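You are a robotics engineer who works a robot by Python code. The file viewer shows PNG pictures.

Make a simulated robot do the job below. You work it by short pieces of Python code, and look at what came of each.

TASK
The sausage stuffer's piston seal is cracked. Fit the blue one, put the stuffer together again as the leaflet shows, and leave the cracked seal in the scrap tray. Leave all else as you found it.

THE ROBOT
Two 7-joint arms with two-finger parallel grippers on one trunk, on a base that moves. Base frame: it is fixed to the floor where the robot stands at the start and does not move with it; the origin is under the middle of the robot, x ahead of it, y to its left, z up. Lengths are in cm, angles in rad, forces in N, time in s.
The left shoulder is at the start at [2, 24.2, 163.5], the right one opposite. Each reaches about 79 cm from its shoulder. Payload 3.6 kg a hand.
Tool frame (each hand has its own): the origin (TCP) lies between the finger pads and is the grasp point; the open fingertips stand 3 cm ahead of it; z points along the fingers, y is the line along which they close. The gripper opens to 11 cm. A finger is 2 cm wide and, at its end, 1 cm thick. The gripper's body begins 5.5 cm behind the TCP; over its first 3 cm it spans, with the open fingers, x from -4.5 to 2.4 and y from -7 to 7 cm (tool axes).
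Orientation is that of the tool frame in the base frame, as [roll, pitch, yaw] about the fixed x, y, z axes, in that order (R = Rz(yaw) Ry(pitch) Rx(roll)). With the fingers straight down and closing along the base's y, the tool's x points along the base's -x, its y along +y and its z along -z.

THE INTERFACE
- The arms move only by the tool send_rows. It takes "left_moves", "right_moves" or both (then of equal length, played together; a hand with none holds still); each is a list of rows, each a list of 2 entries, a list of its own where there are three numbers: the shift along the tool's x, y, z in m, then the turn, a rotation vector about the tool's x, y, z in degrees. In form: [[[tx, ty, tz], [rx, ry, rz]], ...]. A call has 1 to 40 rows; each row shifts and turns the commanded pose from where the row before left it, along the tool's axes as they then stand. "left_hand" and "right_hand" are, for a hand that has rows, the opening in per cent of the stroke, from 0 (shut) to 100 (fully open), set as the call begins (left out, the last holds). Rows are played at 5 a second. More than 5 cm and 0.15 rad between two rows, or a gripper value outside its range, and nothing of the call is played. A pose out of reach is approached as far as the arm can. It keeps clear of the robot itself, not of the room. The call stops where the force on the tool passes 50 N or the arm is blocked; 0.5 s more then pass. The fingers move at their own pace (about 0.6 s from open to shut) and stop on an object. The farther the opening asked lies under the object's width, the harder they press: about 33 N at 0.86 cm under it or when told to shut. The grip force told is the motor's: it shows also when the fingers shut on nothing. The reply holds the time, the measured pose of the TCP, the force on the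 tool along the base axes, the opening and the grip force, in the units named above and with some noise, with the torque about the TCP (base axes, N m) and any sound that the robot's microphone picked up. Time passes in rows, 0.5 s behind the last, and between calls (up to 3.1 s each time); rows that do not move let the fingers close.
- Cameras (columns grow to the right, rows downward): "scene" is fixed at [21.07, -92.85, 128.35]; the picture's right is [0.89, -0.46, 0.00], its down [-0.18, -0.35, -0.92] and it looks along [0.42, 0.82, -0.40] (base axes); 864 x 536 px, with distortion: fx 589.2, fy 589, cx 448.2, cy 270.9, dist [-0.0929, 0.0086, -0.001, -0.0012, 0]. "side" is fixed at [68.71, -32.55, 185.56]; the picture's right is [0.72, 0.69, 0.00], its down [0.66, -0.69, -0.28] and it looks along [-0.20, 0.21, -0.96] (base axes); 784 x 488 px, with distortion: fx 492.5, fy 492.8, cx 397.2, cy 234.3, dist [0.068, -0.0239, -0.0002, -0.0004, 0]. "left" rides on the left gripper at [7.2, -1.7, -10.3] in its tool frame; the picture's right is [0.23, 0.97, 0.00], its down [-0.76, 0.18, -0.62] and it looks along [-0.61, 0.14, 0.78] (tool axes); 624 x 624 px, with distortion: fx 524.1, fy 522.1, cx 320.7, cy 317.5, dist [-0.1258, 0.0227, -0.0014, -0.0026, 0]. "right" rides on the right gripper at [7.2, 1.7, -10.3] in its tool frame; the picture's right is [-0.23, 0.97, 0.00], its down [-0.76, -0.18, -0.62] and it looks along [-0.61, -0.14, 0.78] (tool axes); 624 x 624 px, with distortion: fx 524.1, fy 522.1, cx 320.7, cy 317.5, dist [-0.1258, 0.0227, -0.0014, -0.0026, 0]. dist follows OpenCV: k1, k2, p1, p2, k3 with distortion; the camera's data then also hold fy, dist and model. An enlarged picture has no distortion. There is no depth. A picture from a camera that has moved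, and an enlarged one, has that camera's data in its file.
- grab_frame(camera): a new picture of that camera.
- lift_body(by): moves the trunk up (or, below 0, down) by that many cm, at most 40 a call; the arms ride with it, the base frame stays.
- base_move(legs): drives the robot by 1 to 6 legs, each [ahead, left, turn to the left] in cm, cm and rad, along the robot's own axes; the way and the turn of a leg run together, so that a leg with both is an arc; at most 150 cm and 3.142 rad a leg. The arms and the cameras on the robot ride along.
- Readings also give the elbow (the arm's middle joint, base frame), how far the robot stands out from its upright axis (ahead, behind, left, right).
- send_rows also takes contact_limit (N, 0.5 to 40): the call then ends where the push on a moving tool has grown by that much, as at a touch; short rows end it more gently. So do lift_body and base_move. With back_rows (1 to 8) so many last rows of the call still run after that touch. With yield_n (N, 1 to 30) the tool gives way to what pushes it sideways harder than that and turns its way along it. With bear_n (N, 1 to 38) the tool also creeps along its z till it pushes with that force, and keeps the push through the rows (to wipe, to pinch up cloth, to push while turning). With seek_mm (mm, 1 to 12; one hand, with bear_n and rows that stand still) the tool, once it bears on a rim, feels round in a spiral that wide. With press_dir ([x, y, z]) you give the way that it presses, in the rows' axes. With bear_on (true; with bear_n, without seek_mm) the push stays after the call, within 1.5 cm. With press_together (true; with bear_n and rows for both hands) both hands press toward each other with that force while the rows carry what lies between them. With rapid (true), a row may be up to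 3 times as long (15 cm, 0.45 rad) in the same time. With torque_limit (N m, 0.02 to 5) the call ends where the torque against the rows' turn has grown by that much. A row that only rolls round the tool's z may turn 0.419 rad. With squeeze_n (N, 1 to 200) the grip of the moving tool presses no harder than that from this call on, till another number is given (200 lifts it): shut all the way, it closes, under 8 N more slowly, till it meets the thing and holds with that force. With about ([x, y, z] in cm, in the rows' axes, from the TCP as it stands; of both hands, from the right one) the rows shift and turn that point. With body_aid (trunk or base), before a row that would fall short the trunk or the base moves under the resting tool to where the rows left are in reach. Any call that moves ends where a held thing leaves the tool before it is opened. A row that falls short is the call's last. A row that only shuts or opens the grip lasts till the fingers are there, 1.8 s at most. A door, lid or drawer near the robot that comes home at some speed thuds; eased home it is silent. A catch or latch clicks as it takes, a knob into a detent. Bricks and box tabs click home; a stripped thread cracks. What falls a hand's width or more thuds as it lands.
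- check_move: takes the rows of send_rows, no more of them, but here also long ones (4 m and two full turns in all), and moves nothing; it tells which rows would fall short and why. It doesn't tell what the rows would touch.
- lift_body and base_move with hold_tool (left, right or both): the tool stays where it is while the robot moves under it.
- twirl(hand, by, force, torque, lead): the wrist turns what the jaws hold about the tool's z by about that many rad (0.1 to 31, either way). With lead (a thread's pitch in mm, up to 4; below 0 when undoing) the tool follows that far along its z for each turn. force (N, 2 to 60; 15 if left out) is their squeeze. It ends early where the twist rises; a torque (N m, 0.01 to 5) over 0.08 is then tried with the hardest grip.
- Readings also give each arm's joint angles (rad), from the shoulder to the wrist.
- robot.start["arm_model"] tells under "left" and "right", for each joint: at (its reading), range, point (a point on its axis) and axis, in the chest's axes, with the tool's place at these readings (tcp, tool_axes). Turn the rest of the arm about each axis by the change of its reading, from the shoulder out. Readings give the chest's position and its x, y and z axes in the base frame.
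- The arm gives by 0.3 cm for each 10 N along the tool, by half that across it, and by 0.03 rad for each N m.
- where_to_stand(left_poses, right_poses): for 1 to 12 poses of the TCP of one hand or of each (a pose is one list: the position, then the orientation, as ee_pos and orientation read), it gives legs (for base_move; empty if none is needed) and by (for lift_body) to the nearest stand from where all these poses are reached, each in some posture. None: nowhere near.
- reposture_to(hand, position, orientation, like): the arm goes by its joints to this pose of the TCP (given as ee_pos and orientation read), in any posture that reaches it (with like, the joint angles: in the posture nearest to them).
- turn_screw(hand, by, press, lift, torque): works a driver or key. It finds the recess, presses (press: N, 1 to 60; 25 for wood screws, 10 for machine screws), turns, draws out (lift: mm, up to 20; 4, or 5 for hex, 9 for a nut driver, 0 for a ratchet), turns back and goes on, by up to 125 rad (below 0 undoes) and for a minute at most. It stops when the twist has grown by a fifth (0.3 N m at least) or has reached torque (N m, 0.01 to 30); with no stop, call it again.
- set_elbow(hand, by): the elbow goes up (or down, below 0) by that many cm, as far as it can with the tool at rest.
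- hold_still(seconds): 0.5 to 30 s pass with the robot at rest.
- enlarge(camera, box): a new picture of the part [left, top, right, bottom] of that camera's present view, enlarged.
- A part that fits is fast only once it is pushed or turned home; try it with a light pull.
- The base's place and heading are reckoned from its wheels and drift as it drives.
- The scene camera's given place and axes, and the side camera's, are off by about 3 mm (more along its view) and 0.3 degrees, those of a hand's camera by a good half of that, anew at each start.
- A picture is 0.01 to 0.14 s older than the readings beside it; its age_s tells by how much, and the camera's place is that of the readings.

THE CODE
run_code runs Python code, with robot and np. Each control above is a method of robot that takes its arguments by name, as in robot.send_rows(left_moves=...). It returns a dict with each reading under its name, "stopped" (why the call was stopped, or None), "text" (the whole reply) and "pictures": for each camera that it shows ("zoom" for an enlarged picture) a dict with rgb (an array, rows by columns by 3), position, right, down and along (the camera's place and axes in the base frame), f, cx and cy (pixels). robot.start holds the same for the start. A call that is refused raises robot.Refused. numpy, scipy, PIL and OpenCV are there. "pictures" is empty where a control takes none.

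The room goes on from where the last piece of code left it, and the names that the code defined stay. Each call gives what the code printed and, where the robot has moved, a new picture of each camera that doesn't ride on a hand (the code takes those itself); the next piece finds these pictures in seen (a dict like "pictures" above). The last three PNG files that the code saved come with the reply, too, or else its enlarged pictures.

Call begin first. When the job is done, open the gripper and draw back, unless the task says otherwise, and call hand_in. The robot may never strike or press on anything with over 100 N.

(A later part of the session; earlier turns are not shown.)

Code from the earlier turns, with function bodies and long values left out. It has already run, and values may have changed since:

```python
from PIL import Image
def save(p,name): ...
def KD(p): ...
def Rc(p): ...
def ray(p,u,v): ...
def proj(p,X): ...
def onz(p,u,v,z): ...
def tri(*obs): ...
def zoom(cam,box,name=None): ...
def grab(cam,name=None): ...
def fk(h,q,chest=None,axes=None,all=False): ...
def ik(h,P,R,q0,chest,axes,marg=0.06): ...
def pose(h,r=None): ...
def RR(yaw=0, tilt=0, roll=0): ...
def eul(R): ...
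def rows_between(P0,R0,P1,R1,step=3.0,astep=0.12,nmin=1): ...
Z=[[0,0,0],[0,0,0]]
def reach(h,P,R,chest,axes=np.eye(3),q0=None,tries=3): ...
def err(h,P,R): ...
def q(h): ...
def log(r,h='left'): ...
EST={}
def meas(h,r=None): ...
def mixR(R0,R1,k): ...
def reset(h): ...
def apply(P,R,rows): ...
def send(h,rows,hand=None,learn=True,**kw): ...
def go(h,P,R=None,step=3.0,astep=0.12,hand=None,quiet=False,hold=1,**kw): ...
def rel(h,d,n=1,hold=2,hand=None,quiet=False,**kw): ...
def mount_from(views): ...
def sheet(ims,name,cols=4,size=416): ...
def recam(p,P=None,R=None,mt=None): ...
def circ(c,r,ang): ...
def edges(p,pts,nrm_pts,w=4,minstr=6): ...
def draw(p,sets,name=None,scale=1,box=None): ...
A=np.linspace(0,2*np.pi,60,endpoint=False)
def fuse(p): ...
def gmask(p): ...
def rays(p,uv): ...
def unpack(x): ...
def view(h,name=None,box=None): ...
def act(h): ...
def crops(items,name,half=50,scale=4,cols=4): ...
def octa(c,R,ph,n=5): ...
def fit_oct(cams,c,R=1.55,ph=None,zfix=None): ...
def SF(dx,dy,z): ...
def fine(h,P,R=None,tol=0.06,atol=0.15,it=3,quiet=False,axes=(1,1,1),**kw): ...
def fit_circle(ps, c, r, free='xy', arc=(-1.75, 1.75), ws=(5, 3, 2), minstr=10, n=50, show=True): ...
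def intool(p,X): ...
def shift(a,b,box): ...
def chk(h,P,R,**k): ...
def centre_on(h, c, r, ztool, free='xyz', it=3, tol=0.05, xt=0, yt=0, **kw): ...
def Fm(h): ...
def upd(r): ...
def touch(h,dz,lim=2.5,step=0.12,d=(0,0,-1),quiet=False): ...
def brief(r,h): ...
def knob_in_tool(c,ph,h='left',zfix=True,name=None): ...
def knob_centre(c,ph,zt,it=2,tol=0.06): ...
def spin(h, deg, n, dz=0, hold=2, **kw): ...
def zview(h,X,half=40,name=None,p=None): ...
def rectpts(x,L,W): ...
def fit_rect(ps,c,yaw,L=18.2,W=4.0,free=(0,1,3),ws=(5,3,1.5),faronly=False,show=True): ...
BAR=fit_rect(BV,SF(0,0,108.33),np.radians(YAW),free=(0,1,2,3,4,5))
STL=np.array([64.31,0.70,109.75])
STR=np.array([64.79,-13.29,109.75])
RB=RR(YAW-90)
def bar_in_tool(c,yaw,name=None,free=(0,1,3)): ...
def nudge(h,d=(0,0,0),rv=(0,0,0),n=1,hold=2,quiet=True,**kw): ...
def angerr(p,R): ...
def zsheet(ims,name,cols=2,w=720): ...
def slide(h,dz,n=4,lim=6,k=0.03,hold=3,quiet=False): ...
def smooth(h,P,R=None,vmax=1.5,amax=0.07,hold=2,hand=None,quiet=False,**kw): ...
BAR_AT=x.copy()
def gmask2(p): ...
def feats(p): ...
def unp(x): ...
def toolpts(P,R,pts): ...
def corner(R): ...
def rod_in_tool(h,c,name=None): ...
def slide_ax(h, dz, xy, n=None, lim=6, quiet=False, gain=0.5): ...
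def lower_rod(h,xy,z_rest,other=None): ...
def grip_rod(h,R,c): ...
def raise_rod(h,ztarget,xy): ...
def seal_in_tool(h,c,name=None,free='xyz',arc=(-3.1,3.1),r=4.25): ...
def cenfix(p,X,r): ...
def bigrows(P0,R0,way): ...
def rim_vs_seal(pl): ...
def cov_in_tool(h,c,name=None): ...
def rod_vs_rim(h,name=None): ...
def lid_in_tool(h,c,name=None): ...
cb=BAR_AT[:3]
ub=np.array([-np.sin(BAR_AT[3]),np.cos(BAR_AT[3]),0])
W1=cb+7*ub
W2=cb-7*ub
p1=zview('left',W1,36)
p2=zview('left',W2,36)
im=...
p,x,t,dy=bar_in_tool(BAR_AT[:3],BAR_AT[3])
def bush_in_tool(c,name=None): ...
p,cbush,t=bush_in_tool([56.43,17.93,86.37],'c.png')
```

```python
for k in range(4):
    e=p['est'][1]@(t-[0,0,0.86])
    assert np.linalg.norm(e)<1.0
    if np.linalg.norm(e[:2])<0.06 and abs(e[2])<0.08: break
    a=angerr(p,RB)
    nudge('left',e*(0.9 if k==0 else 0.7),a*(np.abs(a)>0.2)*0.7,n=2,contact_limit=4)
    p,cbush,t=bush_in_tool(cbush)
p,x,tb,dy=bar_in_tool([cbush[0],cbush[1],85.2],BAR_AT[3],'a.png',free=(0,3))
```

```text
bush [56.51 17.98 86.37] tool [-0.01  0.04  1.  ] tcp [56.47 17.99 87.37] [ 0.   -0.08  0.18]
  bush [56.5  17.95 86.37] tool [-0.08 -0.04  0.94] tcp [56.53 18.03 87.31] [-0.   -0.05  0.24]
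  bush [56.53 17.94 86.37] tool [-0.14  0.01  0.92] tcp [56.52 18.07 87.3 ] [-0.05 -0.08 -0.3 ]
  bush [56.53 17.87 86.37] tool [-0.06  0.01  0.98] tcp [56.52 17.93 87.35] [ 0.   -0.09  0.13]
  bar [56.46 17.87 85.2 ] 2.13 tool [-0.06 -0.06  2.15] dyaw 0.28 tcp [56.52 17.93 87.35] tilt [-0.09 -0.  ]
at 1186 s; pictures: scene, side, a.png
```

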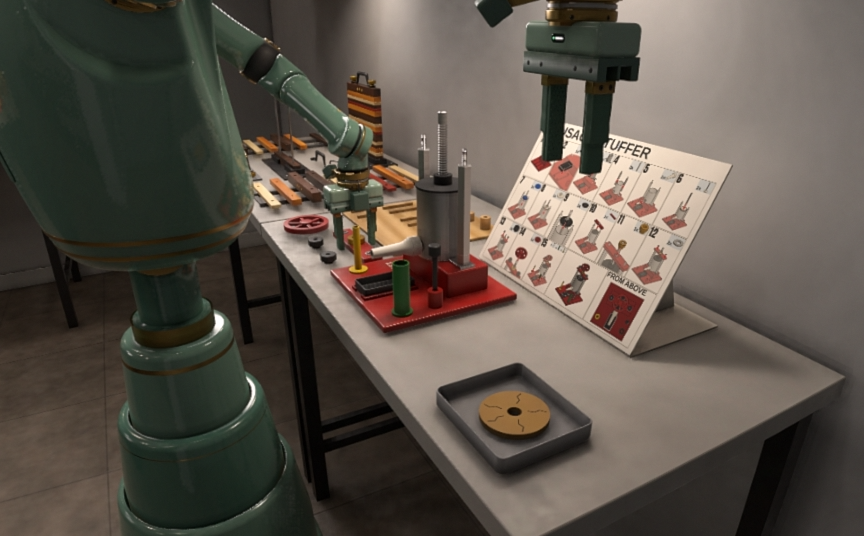

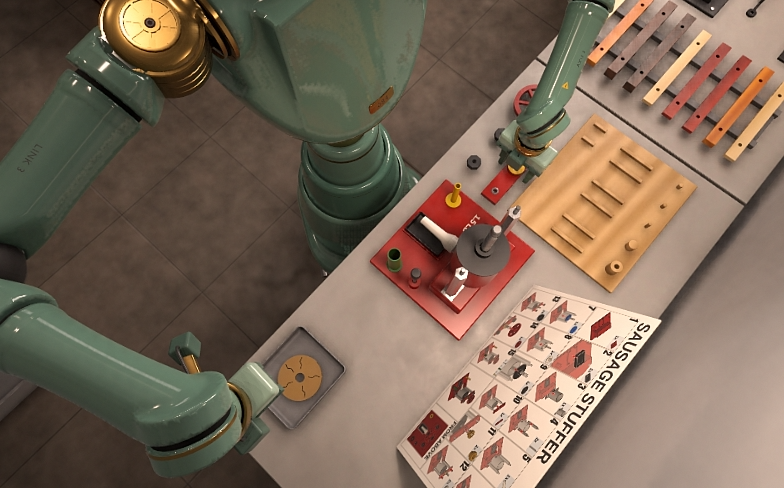

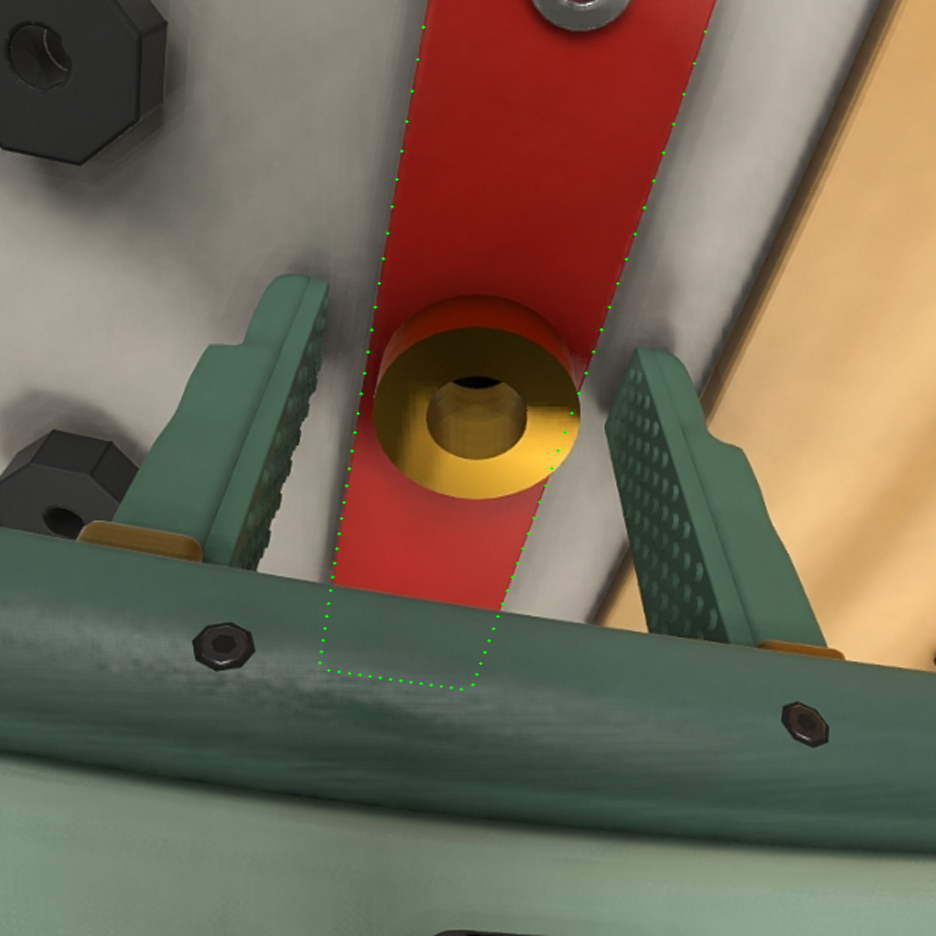

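```python
nudge('left',[-0.04,-0.02,-0.15],n=2,hold=2,contact_limit=4,quiet=False)
r=send('left',[Z]*9,hand=0,squeeze_n=6); brief(r,'left')
r=send('left',[Z]*4,hand=0,squeeze_n=15); brief(r,'left')
r=send('left',[Z]*4,hand=0,squeeze_n=200); brief(r,'left')
p,cbush,t=bush_in_tool(cbush)
p,x,tb,dy=bar_in_tool([cbush[0],cbush[1],85.2],BAR_AT[3],free=(0,3))
BUSH_T=t.copy(); BAR_T=tb.copy()
p0=view('left')
r=smooth('left',EST['left']['P']+[0,0,1.5],vmax=0.25,learn=False)
p1=view('left','a.png')
P,R=p1['est']; p,cbush,t=bush_in_tool(P+R@BUSH_T)
p,x,tb,dy=bar_in_tool(P+R@BAR_T,BAR_AT[3],'a.png',free=(0,3))
z=zoom('side',[465,140,545,220],'b.png')
```

```text
L t=1187 P=[56.41 17.87 87.19] ang=[ -0.09   0.   -88.15] F=[-0.05 -0.33  0.16] T=[-0.04 -0.02  0.03] w=5.75 gf=0.1
L t=1190 P=[56.43 17.91 87.14] ang=[  0.03  -0.23 -88.1 ] F=[ 0.   -0.22 -0.07] T=[-0.01  0.06  0.02] w=3.99 gf=7.0
L t=1191 P=[56.46 17.91 87.14] ang=[  0.03  -0.23 -88.1 ] F=[-0.84  0.4  -0.3 ] T=[-0.03  0.11  0.03] w=3.99 gf=16.6
L t=1192 P=[56.38 17.93 87.13] ang=[  0.03  -0.23 -88.1 ] F=[ 0.19 -0.26 -0.07] T=[0.11 0.05 0.02] w=3.96 gf=32.8
  bush [56.46 17.95 86.37] tool [-0.03  0.06  0.77] tcp [56.4  17.98 87.14] [0.18 0.04 0.08]
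  bar [56.38 17.95 85.2 ] 1.93 tool [-0.02 -0.02  1.94] dyaw 0.03 tcp [56.4  17.98 87.14] tilt [ 0.05 -0.18]
L t=1194 P=[56.41 17.98 88.68] ang=[ -0.03  -0.23 -88.1 ] F=[-0.16  0.   -6.47] T=[ 0.03 -0.01 -0.01] w=3.96 gf=33.0
  bush [56.51 17.91 87.85] tool [-0.03  0.06  0.77] tcp [56.45 17.94 88.62] [ 0.18 -0.04  0.09]
  bar [56.42 17.91 86.68] 1.92 tool [-0.02 -0.03  1.94] dyaw 0.03 tcp [56.45 17.94 88.62] tilt [-0.04 -0.18]
at 1194 s; pictures: scene, side, a.png, b.png
```

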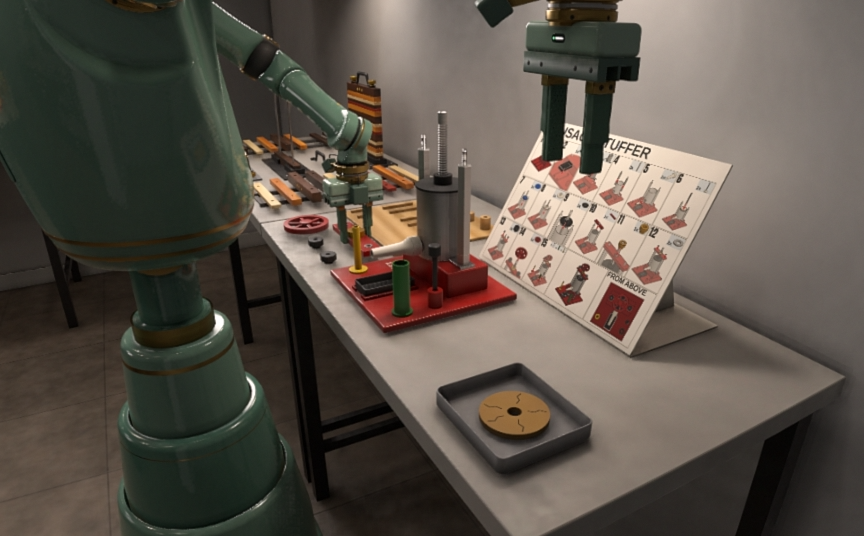

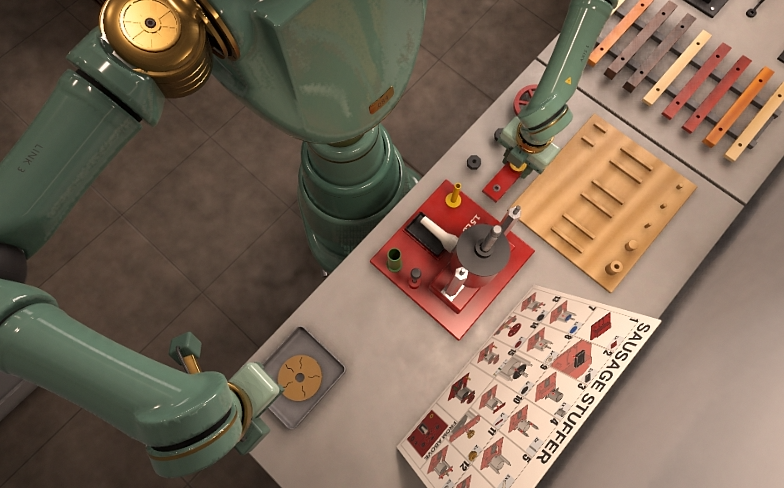

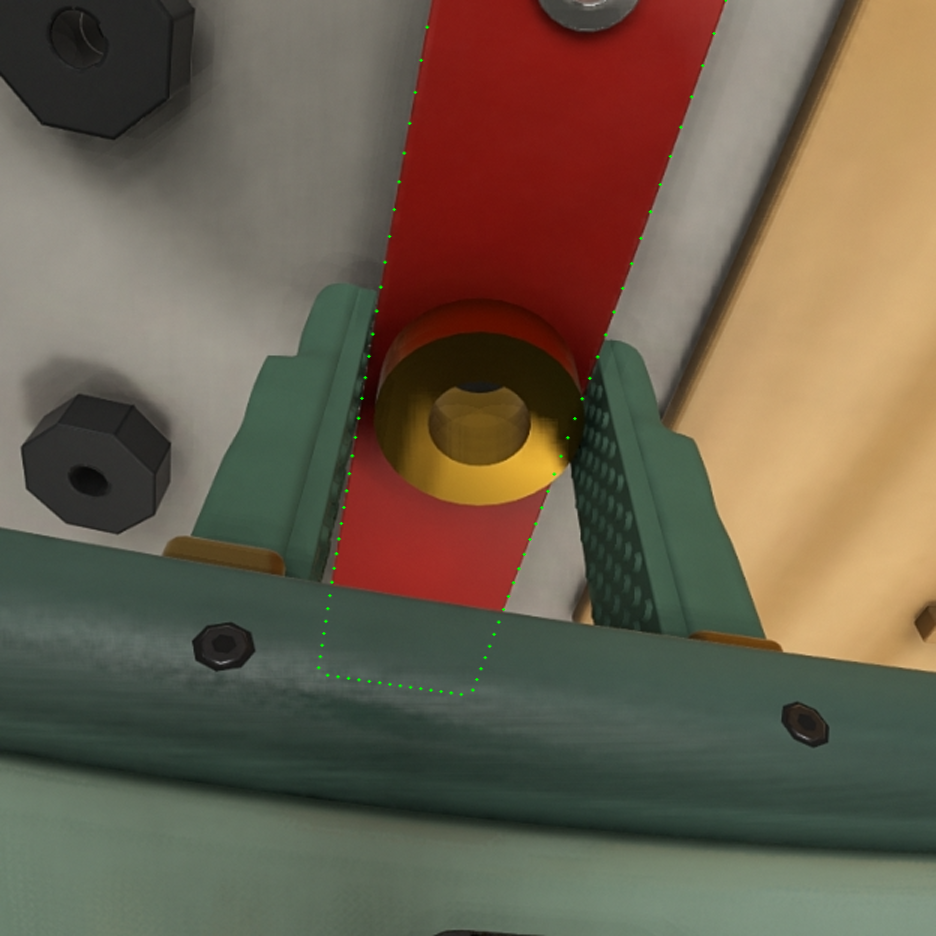

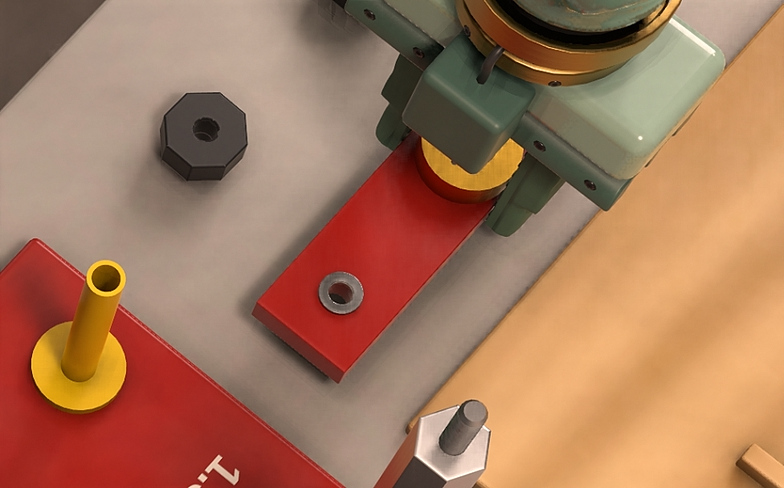

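```python
print(np.degrees(BAR[3]),BAR)
r=smooth('left',[56.3,17.8,120.5],RB,vmax=1.6,learn=False)
r=smooth('left',[64.55,-6.28,120.5],RB,vmax=1.3,learn=False)
r=smooth('left',[64.55,-6.28,118.8],RB,vmax=0.4,learn=False)
for k in range(3):
    p=view('left'); P,R=p['est']; e=np.array([64.54,-6.27,118.7])-P; a=angerr(p,RB); print(P,e,a)
    if np.linalg.norm(e[:2])<0.07 and np.abs(a).max()<0.25: break
    assert np.linalg.norm(e)<0.8
    nudge('left',e*0.8,a*(np.abs(a)>0.2)*0.7,n=2)
P,R=act('left'); p,cbush,t=bush_in_tool(P+R@BUSH_T)
p,x,tb,dy=bar_in_tool(P+R@BAR_T,BAR_AT[3],'a.png',free=(0,3))
z1=zoom('scene',[385,70,505,190],'b.png')
z2=zoom('side',[440,205,530,295],'c.png')
```

```text
2.041854159606483 [ 64.53  -6.28 108.35   0.04  18.26   3.95]
L t=1201 P=[ 56.44  17.84 120.56] ang=[ -0.03  -0.23 -88.1 ] F=[ 0.29 -0.21 -6.86] T=[ 0.03  0.02 -0.02] w=3.96 gf=32.1
L t=1208 P=[ 64.72  -6.24 120.52] ang=[ -0.03  -0.11 -88.1 ] F=[-0.32 -0.1  -6.52] T=[-0.02  0.02 -0.03] w=3.96 gf=32.2
L t=1210 P=[ 64.66  -6.35 118.87] ang=[ -0.03  -0.11 -88.1 ] F=[-0.28 -0.2  -6.35] T=[-0.01  0.    0.  ] w=3.96 gf=32.4
[ 64.65  -6.3  118.9 ] [-0.11  0.03 -0.2 ] [ 0.09 -0.06  0.11]
[ 64.65  -6.26 118.72] [-0.11 -0.01 -0.02] [ 0.13 -0.07  0.06]
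[ 64.47  -6.4  118.76] [ 0.07  0.13 -0.06] [ 0.16 -0.1   0.12]
  bush [ 64.6   -6.2  118.04] tool [-0.02  0.06  0.77] tcp [ 64.54  -6.18 118.81] [ 0.15 -0.07  0.08]
  bar [ 64.52  -6.21 116.87] 1.81 tool [-0.02 -0.02  1.94] dyaw -0.09 tcp [ 64.54  -6.18 118.81] tilt [-0.07 -0.15]
at 1213 s; pictures: scene, side, a.png, b.png, c.png
```

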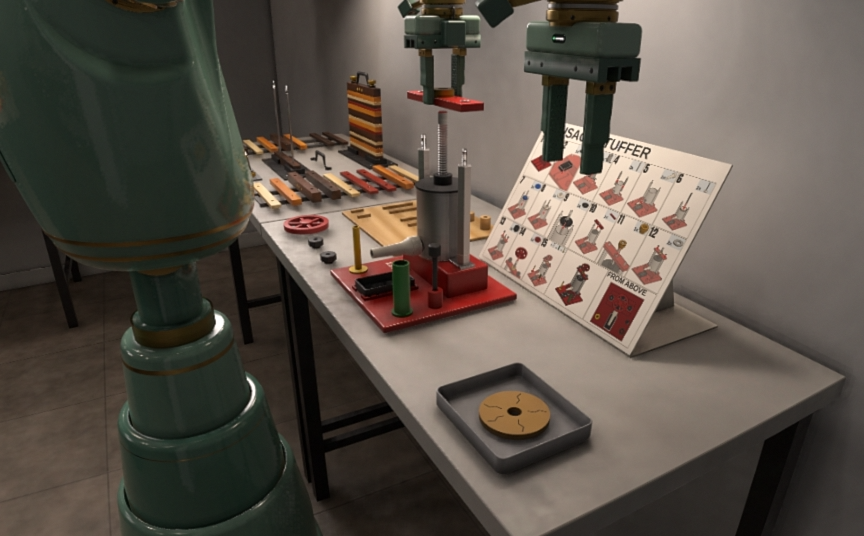

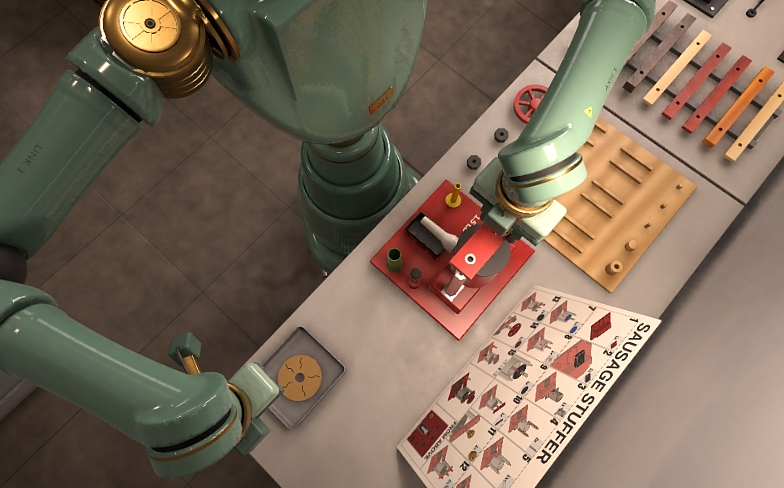

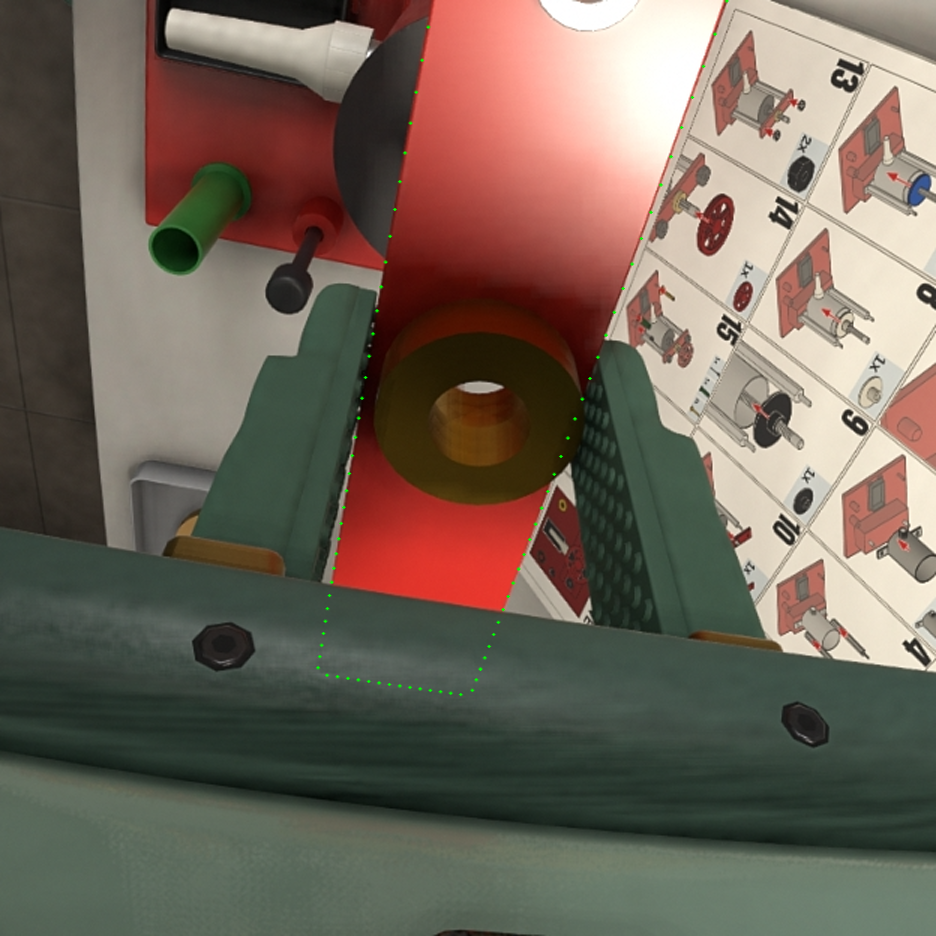

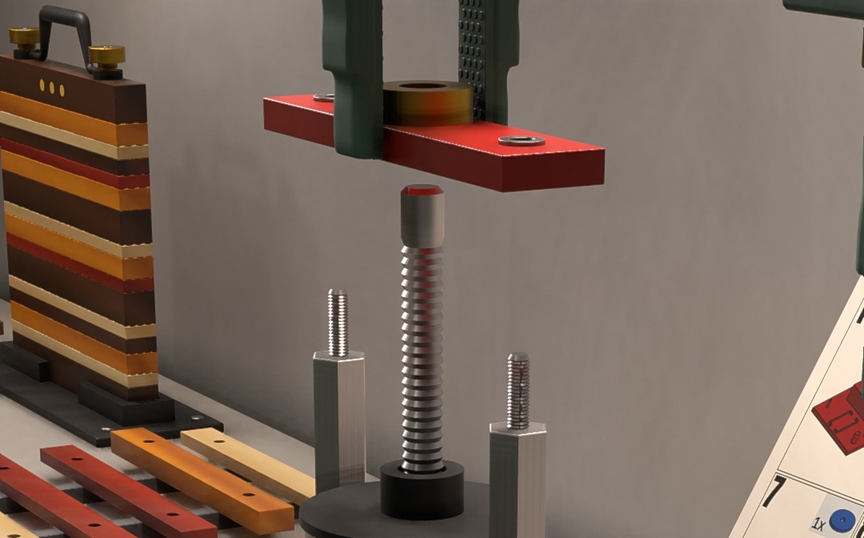

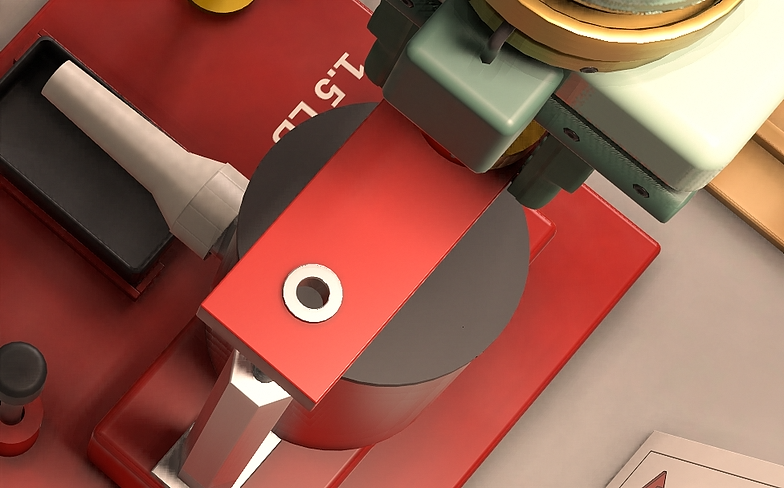

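```python
r=rel('left',[0,-0.06,-0.7],n=4,hold=2,contact_limit=3,learn=False)
r=rel('left',[0,0,-1.0],n=8,hold=3,contact_limit=3,learn=False)
P,R=act('left'); p,cbush,t=bush_in_tool(P+R@BUSH_T)
z1=zoom('scene',[400,85,495,145],'a.png')
if not r['stopped'] and np.linalg.norm(t-BUSH_T)<0.15:
    r=slide_ax('left',-1.9,[64.54,-6.27],n=12,lim=3)
    P,R=act('left'); p,cbush,t=bush_in_tool(P+R@BUSH_T,'c.png')
    z1=zoom('scene',[400,95,495,165],'b.png')
```

```text
L t=1214 P=[ 64.62  -6.23 117.76] ang=[ -0.03  -0.11 -88.1 ] F=[-0.14 -0.3  -6.14] T=[-0.03  0.    0.  ] w=3.96 gf=31.9
L t=1216 P=[ 64.56  -6.27 117.09] ang=[ -0.03  -0.11 -88.1 ] F=[ 0.39  0.01 -6.64] T=[0.02 0.02 0.  ] w=3.96 gf=32.3
  bush [ 64.53  -6.28 116.35] tool [-0.02  0.02  0.77] tcp [ 64.51  -6.26 117.12] [ 0.09 -0.07  0.13]
L t=1220 P=[ 64.79  -6.12 115.  ] ang=[ -0.03  -0.11 -88.1 ] F=[ 0.18 -0.13 -6.23] T=[-0.03 -0.01  0.01] w=3.96 gf=32.3
  bush [ 64.59  -6.19 114.28] tool [-0.08 -0.08  0.77] tcp [ 64.67  -6.1  115.05] [ 0.15 -0.1   0.07]
at 1220 s; pictures: scene, side, a.png, c.png, b.png
```

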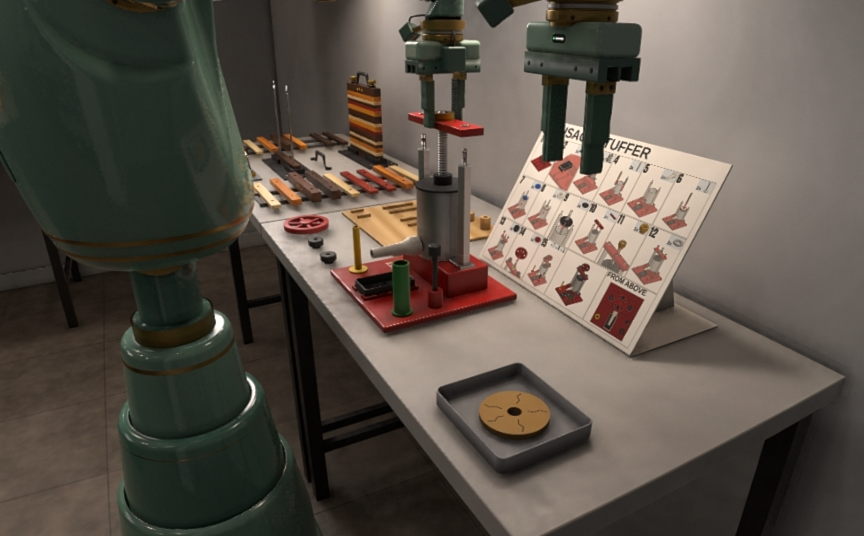

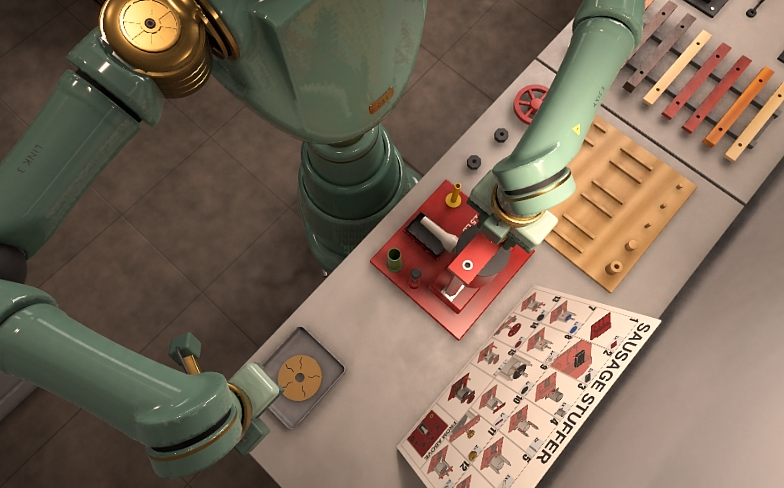

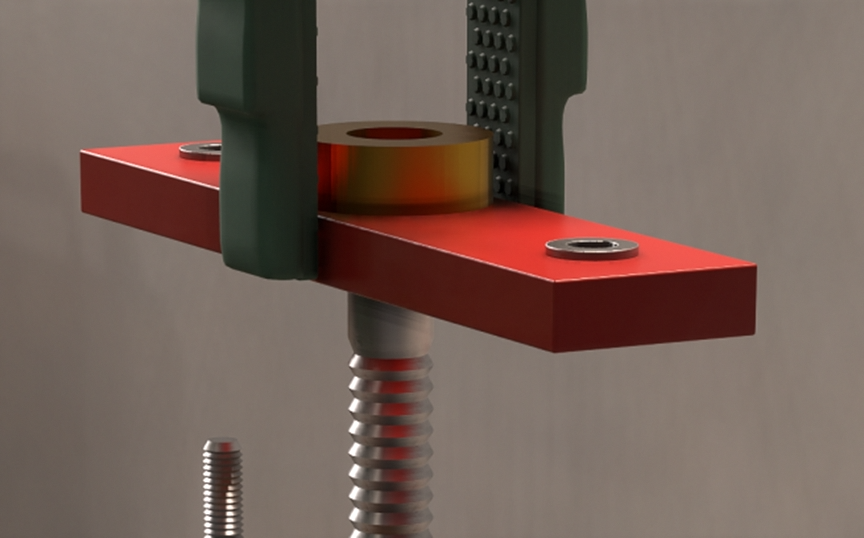

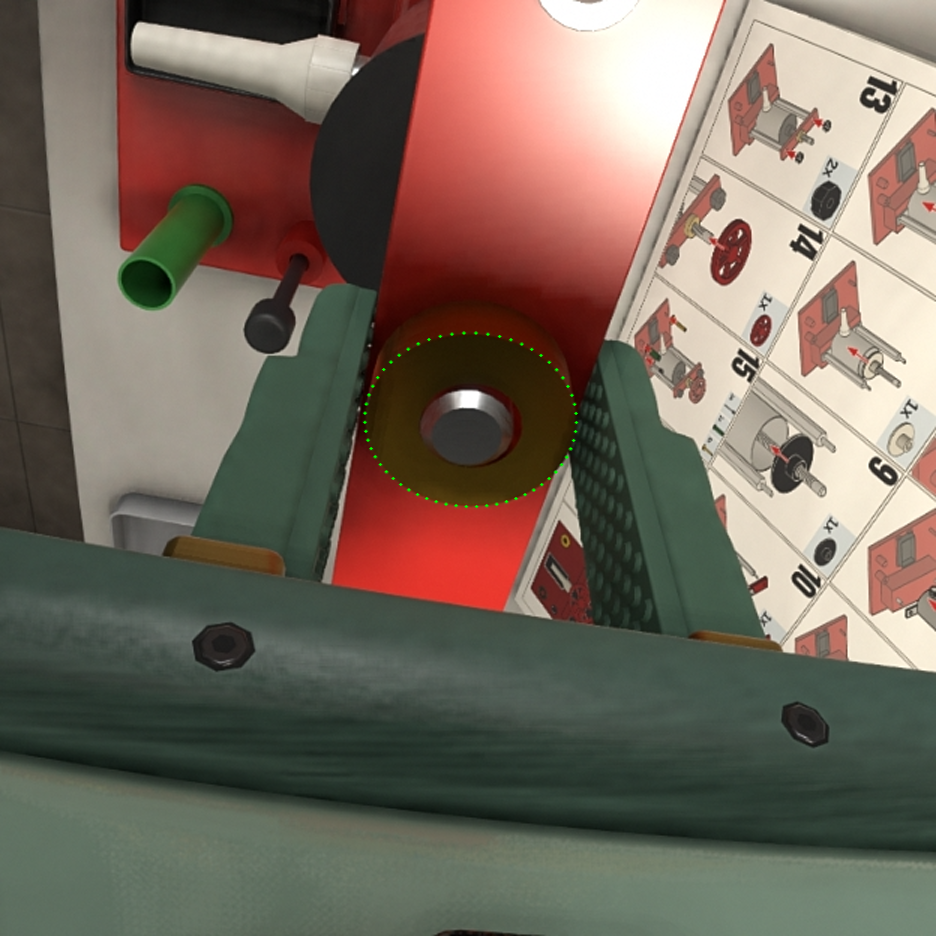

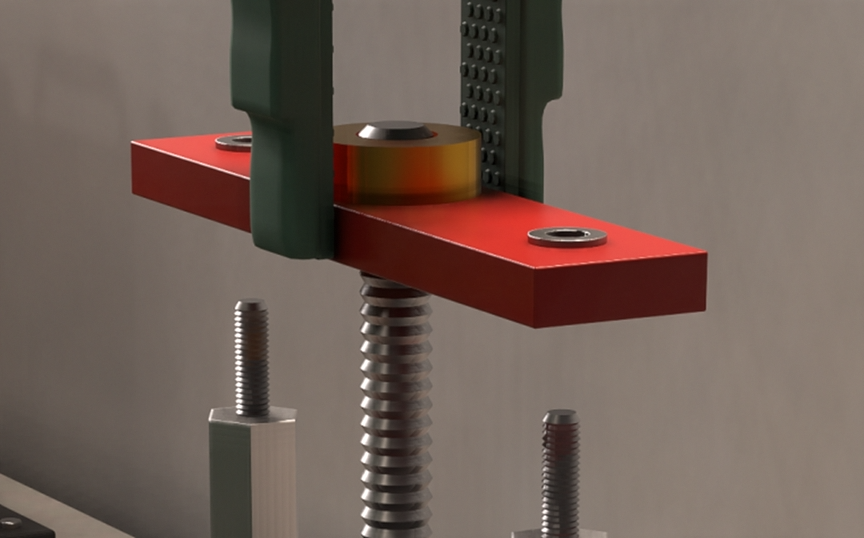

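```python
RV=RR(92,35)
E=EST['right']
way=[([62,-42,120],RR(45,10)),([68,-32,118],RV),([68,-26,114],RV)]
rows=bigrows(E['P'],E['R'],way); t_=robot.check_move(right_moves=rows)['text']; print(t_)
if t_.startswith('every'):
    for P_,R_ in way:
        r=go('right',P_,R_,hand=70,step=2.5); 
        if r['stopped']: break
    brief(r,'left'); q('right')
    pr=view('right','a.png')
    pz=zview('right',STR+[0,0,1],60,'b.png')
    z1=zoom('scene',[400,95,495,165],'c.png')
```

```text
every row is in reach
R t=1222 P=[ 61.87 -42.07 120.04] ang=[-0.09 -9.8  44.9 ] F=[ 0.5 -0.7  0.4] T=[ 0.05 -0.03 -0.02] w=7.69 gf=0.1
R t=1224 P=[ 68.08 -31.82 118.05] ang=[  0.38 -35.01  92.11] F=[ 0.6  0.6 -0.4] T=[ 0.01 -0.01  0.02] w=7.69 gf=0.1
R t=1225 P=[ 68.01 -26.11 113.8 ] ang=[  0.44 -35.12  91.94] F=[ 0.6 -1.  -0.2] T=[ 0.   -0.01  0.01] w=7.69 gf=0.0
L t=1225 P=[ 64.81  -6.11 115.01] ang=[ -0.03  -0.23 -88.1 ] F=[ 0.9  0.  -6.5] T=[ 0.01 -0.02  0.04] w=3.96 gf=32.4
right [ 1.03  0.89 -0.89  1.5   2.31 -1.79 -0.57] elbow [41.6, -46.81, 125.67] chest [20.79, 0.01, 136.06] ["right joints allow a turn about the tool's z of: [4.189, -2.967]"]
at 1225 s; pictures: scene, side, a.png, b.png, c.png
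```

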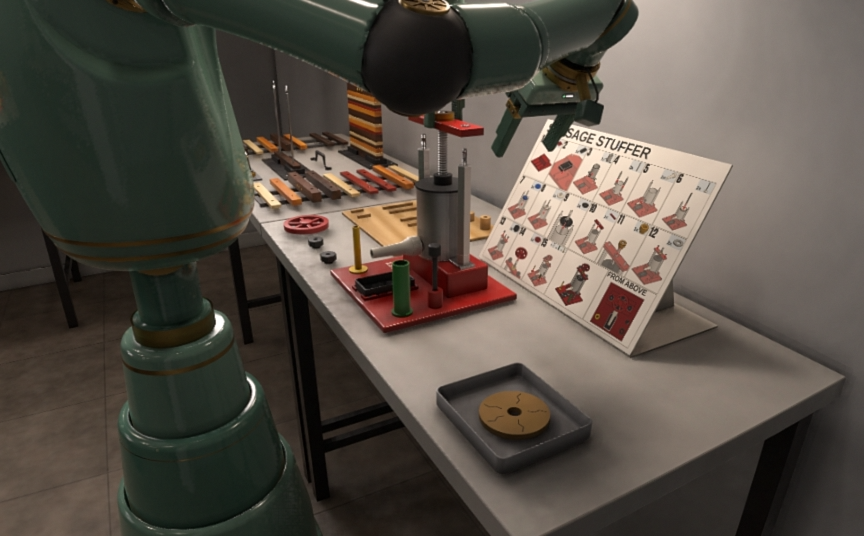

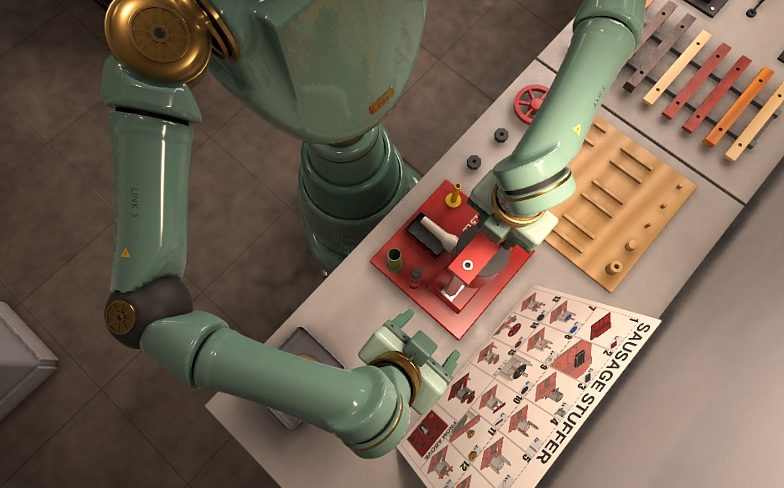

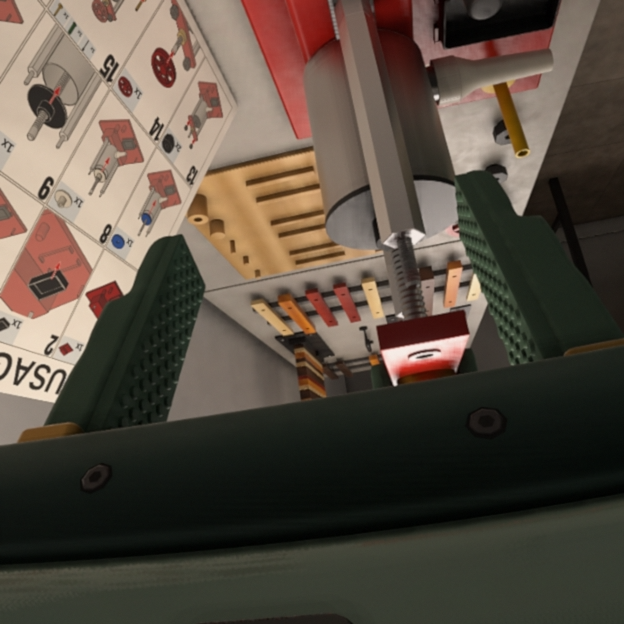

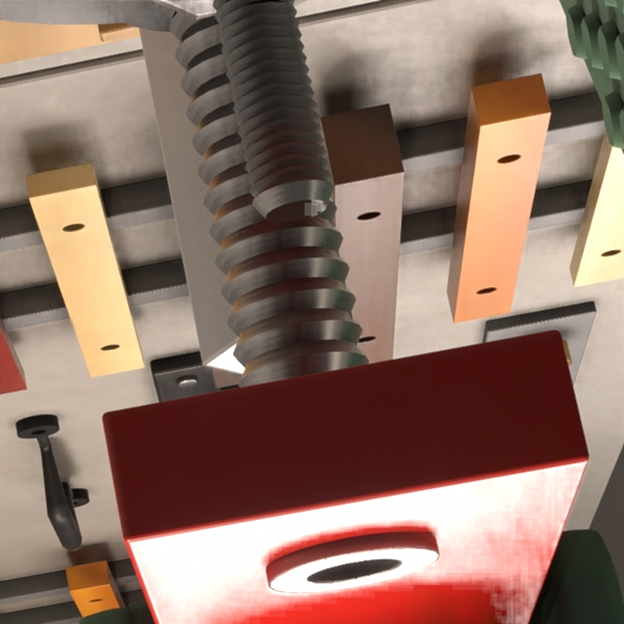

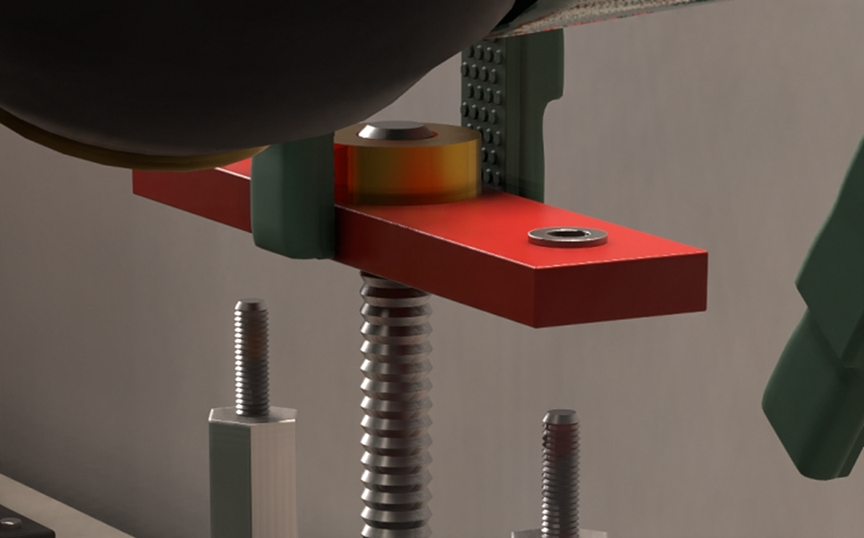

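```python
def az(p,uv):
    D=rays(p,np.atleast_2d(np.array(uv,float)))@Rc(p).T; return np.arctan2(D[0,1],D[0,0])
def lat(p,uv,X):
    # lateral offset (to the camera's left, cm) of the ray through uv from the vertical line through X
    d=np.array(X)[:2]-p['position'][:2]; return np.linalg.norm(d)*(az(p,uv)-np.arctan2(d[1],d[0])), np.array([-d[1],d[0]])/np.linalg.norm(d)
print('stud R, right cam',lat(pz,(296,209),STR)); print('washer',lat(pz,(354,571),STR))
print('stud R, scene',lat(z1,(561,413),STR),'washer',lat(z1,(567.7,234),STR)); print('stud L scene',lat(z1,(250,302),STL))
r=rel('left',[-0.1,-0.12,-1.5],n=10,hold=3,contact_limit=3,learn=False)
print(act('left')[0])
pz=zview('right',STR+[0,0,0.3],56,'a.png')
z1=zoom('scene',[400,110,495,169],'b.png')
z2=zoom('side',[440,245,490,295],'c.png')
```

```text
stud R, right cam (np.float64(0.09860362204762066), array([-1.  , -0.08]))
washer (np.float64(-0.0440176950473439), array([-1.  , -0.08]))
stud R, scene (np.float64(-0.3326192366078626), array([-0.88,  0.48])) washer (np.float64(-0.4272716302313475), array([-0.88,  0.48]))
stud L scene (np.float64(-0.38400485103594684), array([-0.91,  0.42]))
L t=1228 P=[ 64.54  -6.31 113.48] ang=[ -0.03  -0.11 -88.1 ] F=[-0.21  0.84 -6.37] T=[-0.03  0.    0.  ] w=3.96 gf=32.4
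[ 64.52  -6.32 113.51]
at 1228 s; pictures: scene, side, a.png, b.png, c.png
```

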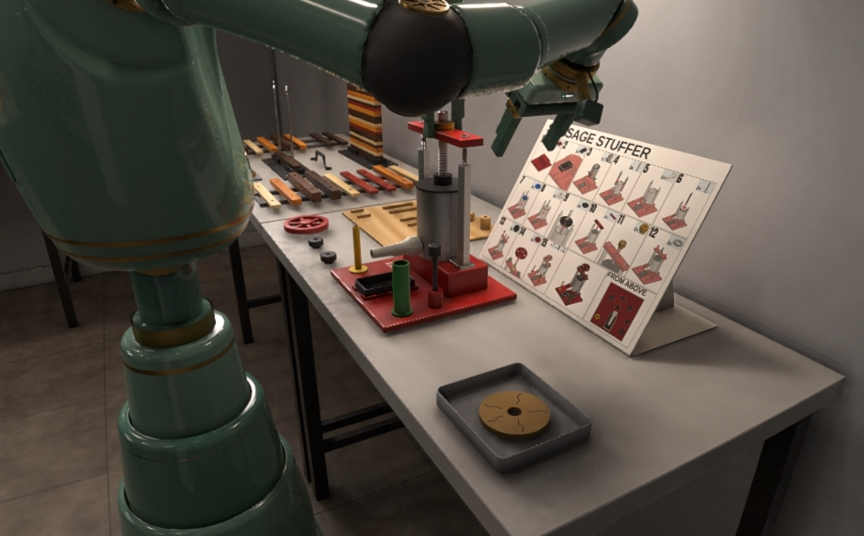

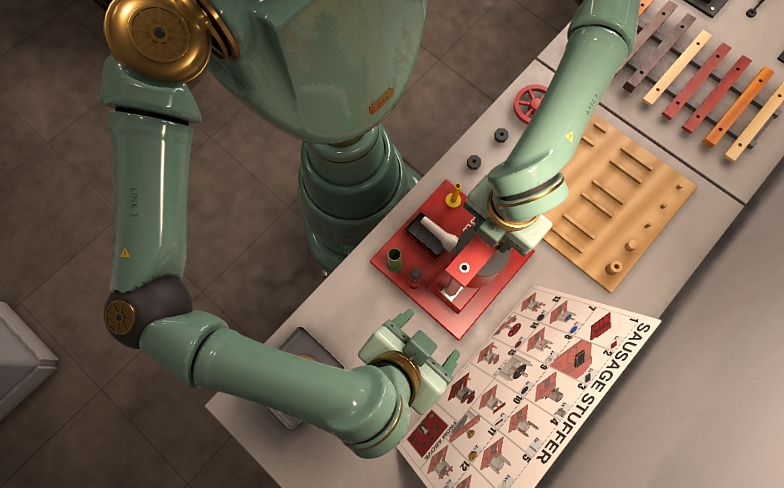

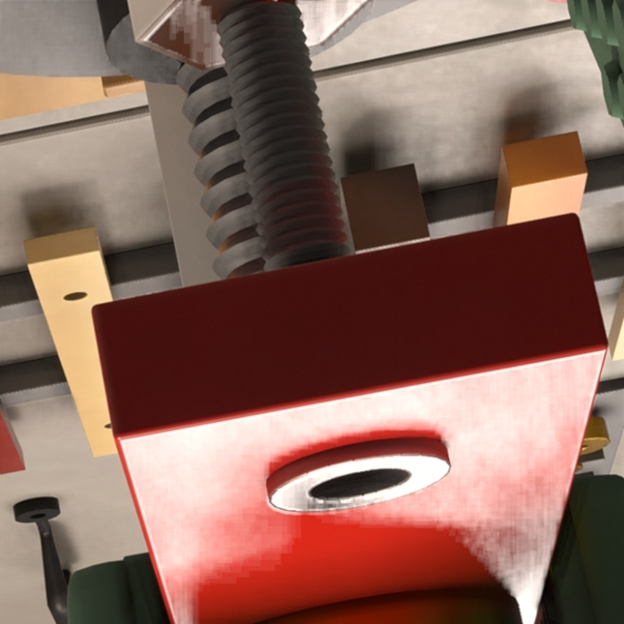

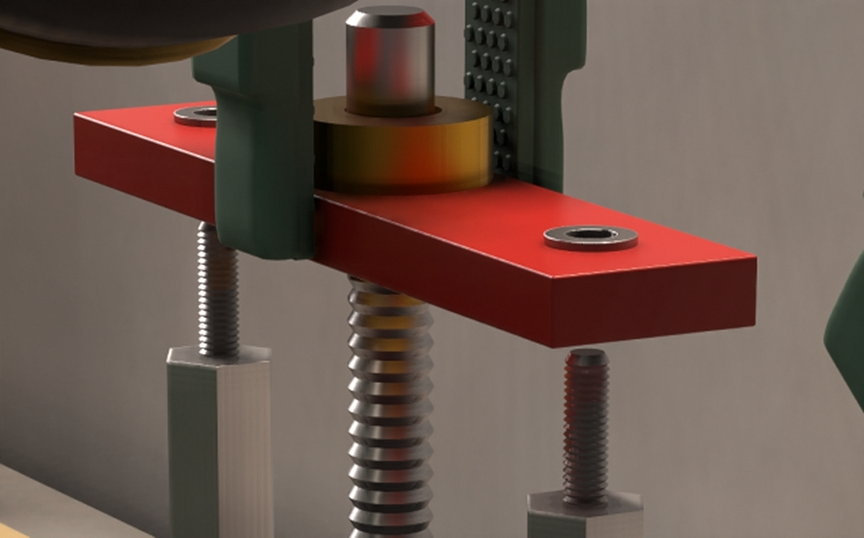

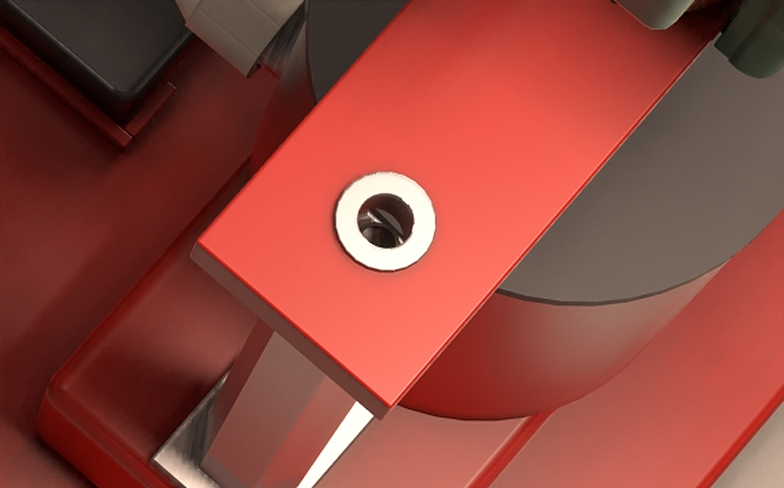

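```python
a1,n1=lat(pz,(359,483),STR); s1,_=lat(pz,(304,240),STR); s1b,_=lat(pz,(262,20),STR)
a2,n2=lat(z1,(591,234.5),STR); s2,_=lat(z1,(587.3,353),STR)
print('right cam washer-stud',a1-s1,a1-s1b,'scene',a2-s2)
print('right washer offset xy',np.linalg.solve(np.array([n1,n2]),[a1-s1,a2-s2]))
a3,n3=lat(z1,(173.5,115),STL); s3,_=lat(z1,(218,240),STL); print('left washer edge',a3-s3-0.8,n3)
# bar end centre
e1,_=lat(pz,(120,437),STR+[0.07,-2.13,0]); e2,_=lat(pz,(605,346),STR+[0.07,-2.13,0]); print('bar end centre vs stud',(e1+e2)/2-s1*0.9,e1-e2)
P,R=act('left'); p,x,tb,dy=bar_in_tool(P+R@BAR_T,BAR_AT[3],free=(0,3))
```

```text
right cam washer-stud 0.047669365404093514 0.023835809564821994 scene -0.040339112105015174
right washer offset xy [-0.04 -0.15]
left washer edge 0.010194894280458389 [-0.91  0.42]
bar end centre vs stud 0.09259872818663473 -3.9008330006246847
  bar [ 64.49  -6.35 111.57] 1.88 tool [-0.02 -0.03  1.94] dyaw -0.0 tcp [ 64.52  -6.32 113.51] tilt [-0.07 -0.09]
at 1228 s; pictures: none, as the robot has not moved
```

```python
def hit(p,uv,z):
    D=(rays(p,np.atleast_2d(np.array(uv,float)))@Rc(p).T)[0]; return p['position']+D*(z-p['position'][2])/D[2]
zs=zoom('side',[440,205,530,295]); SR_side=hit(zs,(275.5,352),109.75); SL_side=hit(zs,(571.5,14.5),109.75); print(SR_side,SL_side)
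def washer_side():
    P,R=act('left'); z=P[2]-1.94+0.16
    p=zoom('side',[440,245,490,295]); x=fit_circle(p,[SR_side[0],SR_side[1],z],0.8,'xy',arc=(-3.1,3.1),ws=(8,4,2),n=50,show=False)
    print('  tcp',P,'washer-stud (side)',x[:2]-SR_side[:2]); return p,x
p,x=washer_side(); draw(p,[circ(x[:3],0.8,A[::2])],'c.png')
r=rel('left',[0.04,0.09,-0.3],n=3,hold=3,contact_limit=3,learn=False)
p,x=washer_side()
pz=zview('right',STR+[0,0,0.3],56,'a.png')
z1=zoom('scene',[400,110,495,169],'b.png')
```

```text
[ 64.66 -13.34 109.75] [ 64.2    0.55 109.75]
  tcp [ 64.52  -6.32 113.51] washer-stud (side) [-0.06 -0.51]
L t=1230 P=[ 64.57  -6.37 113.25] ang=[ -0.03  -0.11 -88.1 ] F=[-0.24  0.34 -6.3 ] T=[-0.01  0.01 -0.02] w=3.96 gf=33.2
  tcp [ 64.49  -6.31 113.29] washer-stud (side) [-0.02 -0.06]
at 1230 s; pictures: scene, side, c.png, a.png, b.png
```

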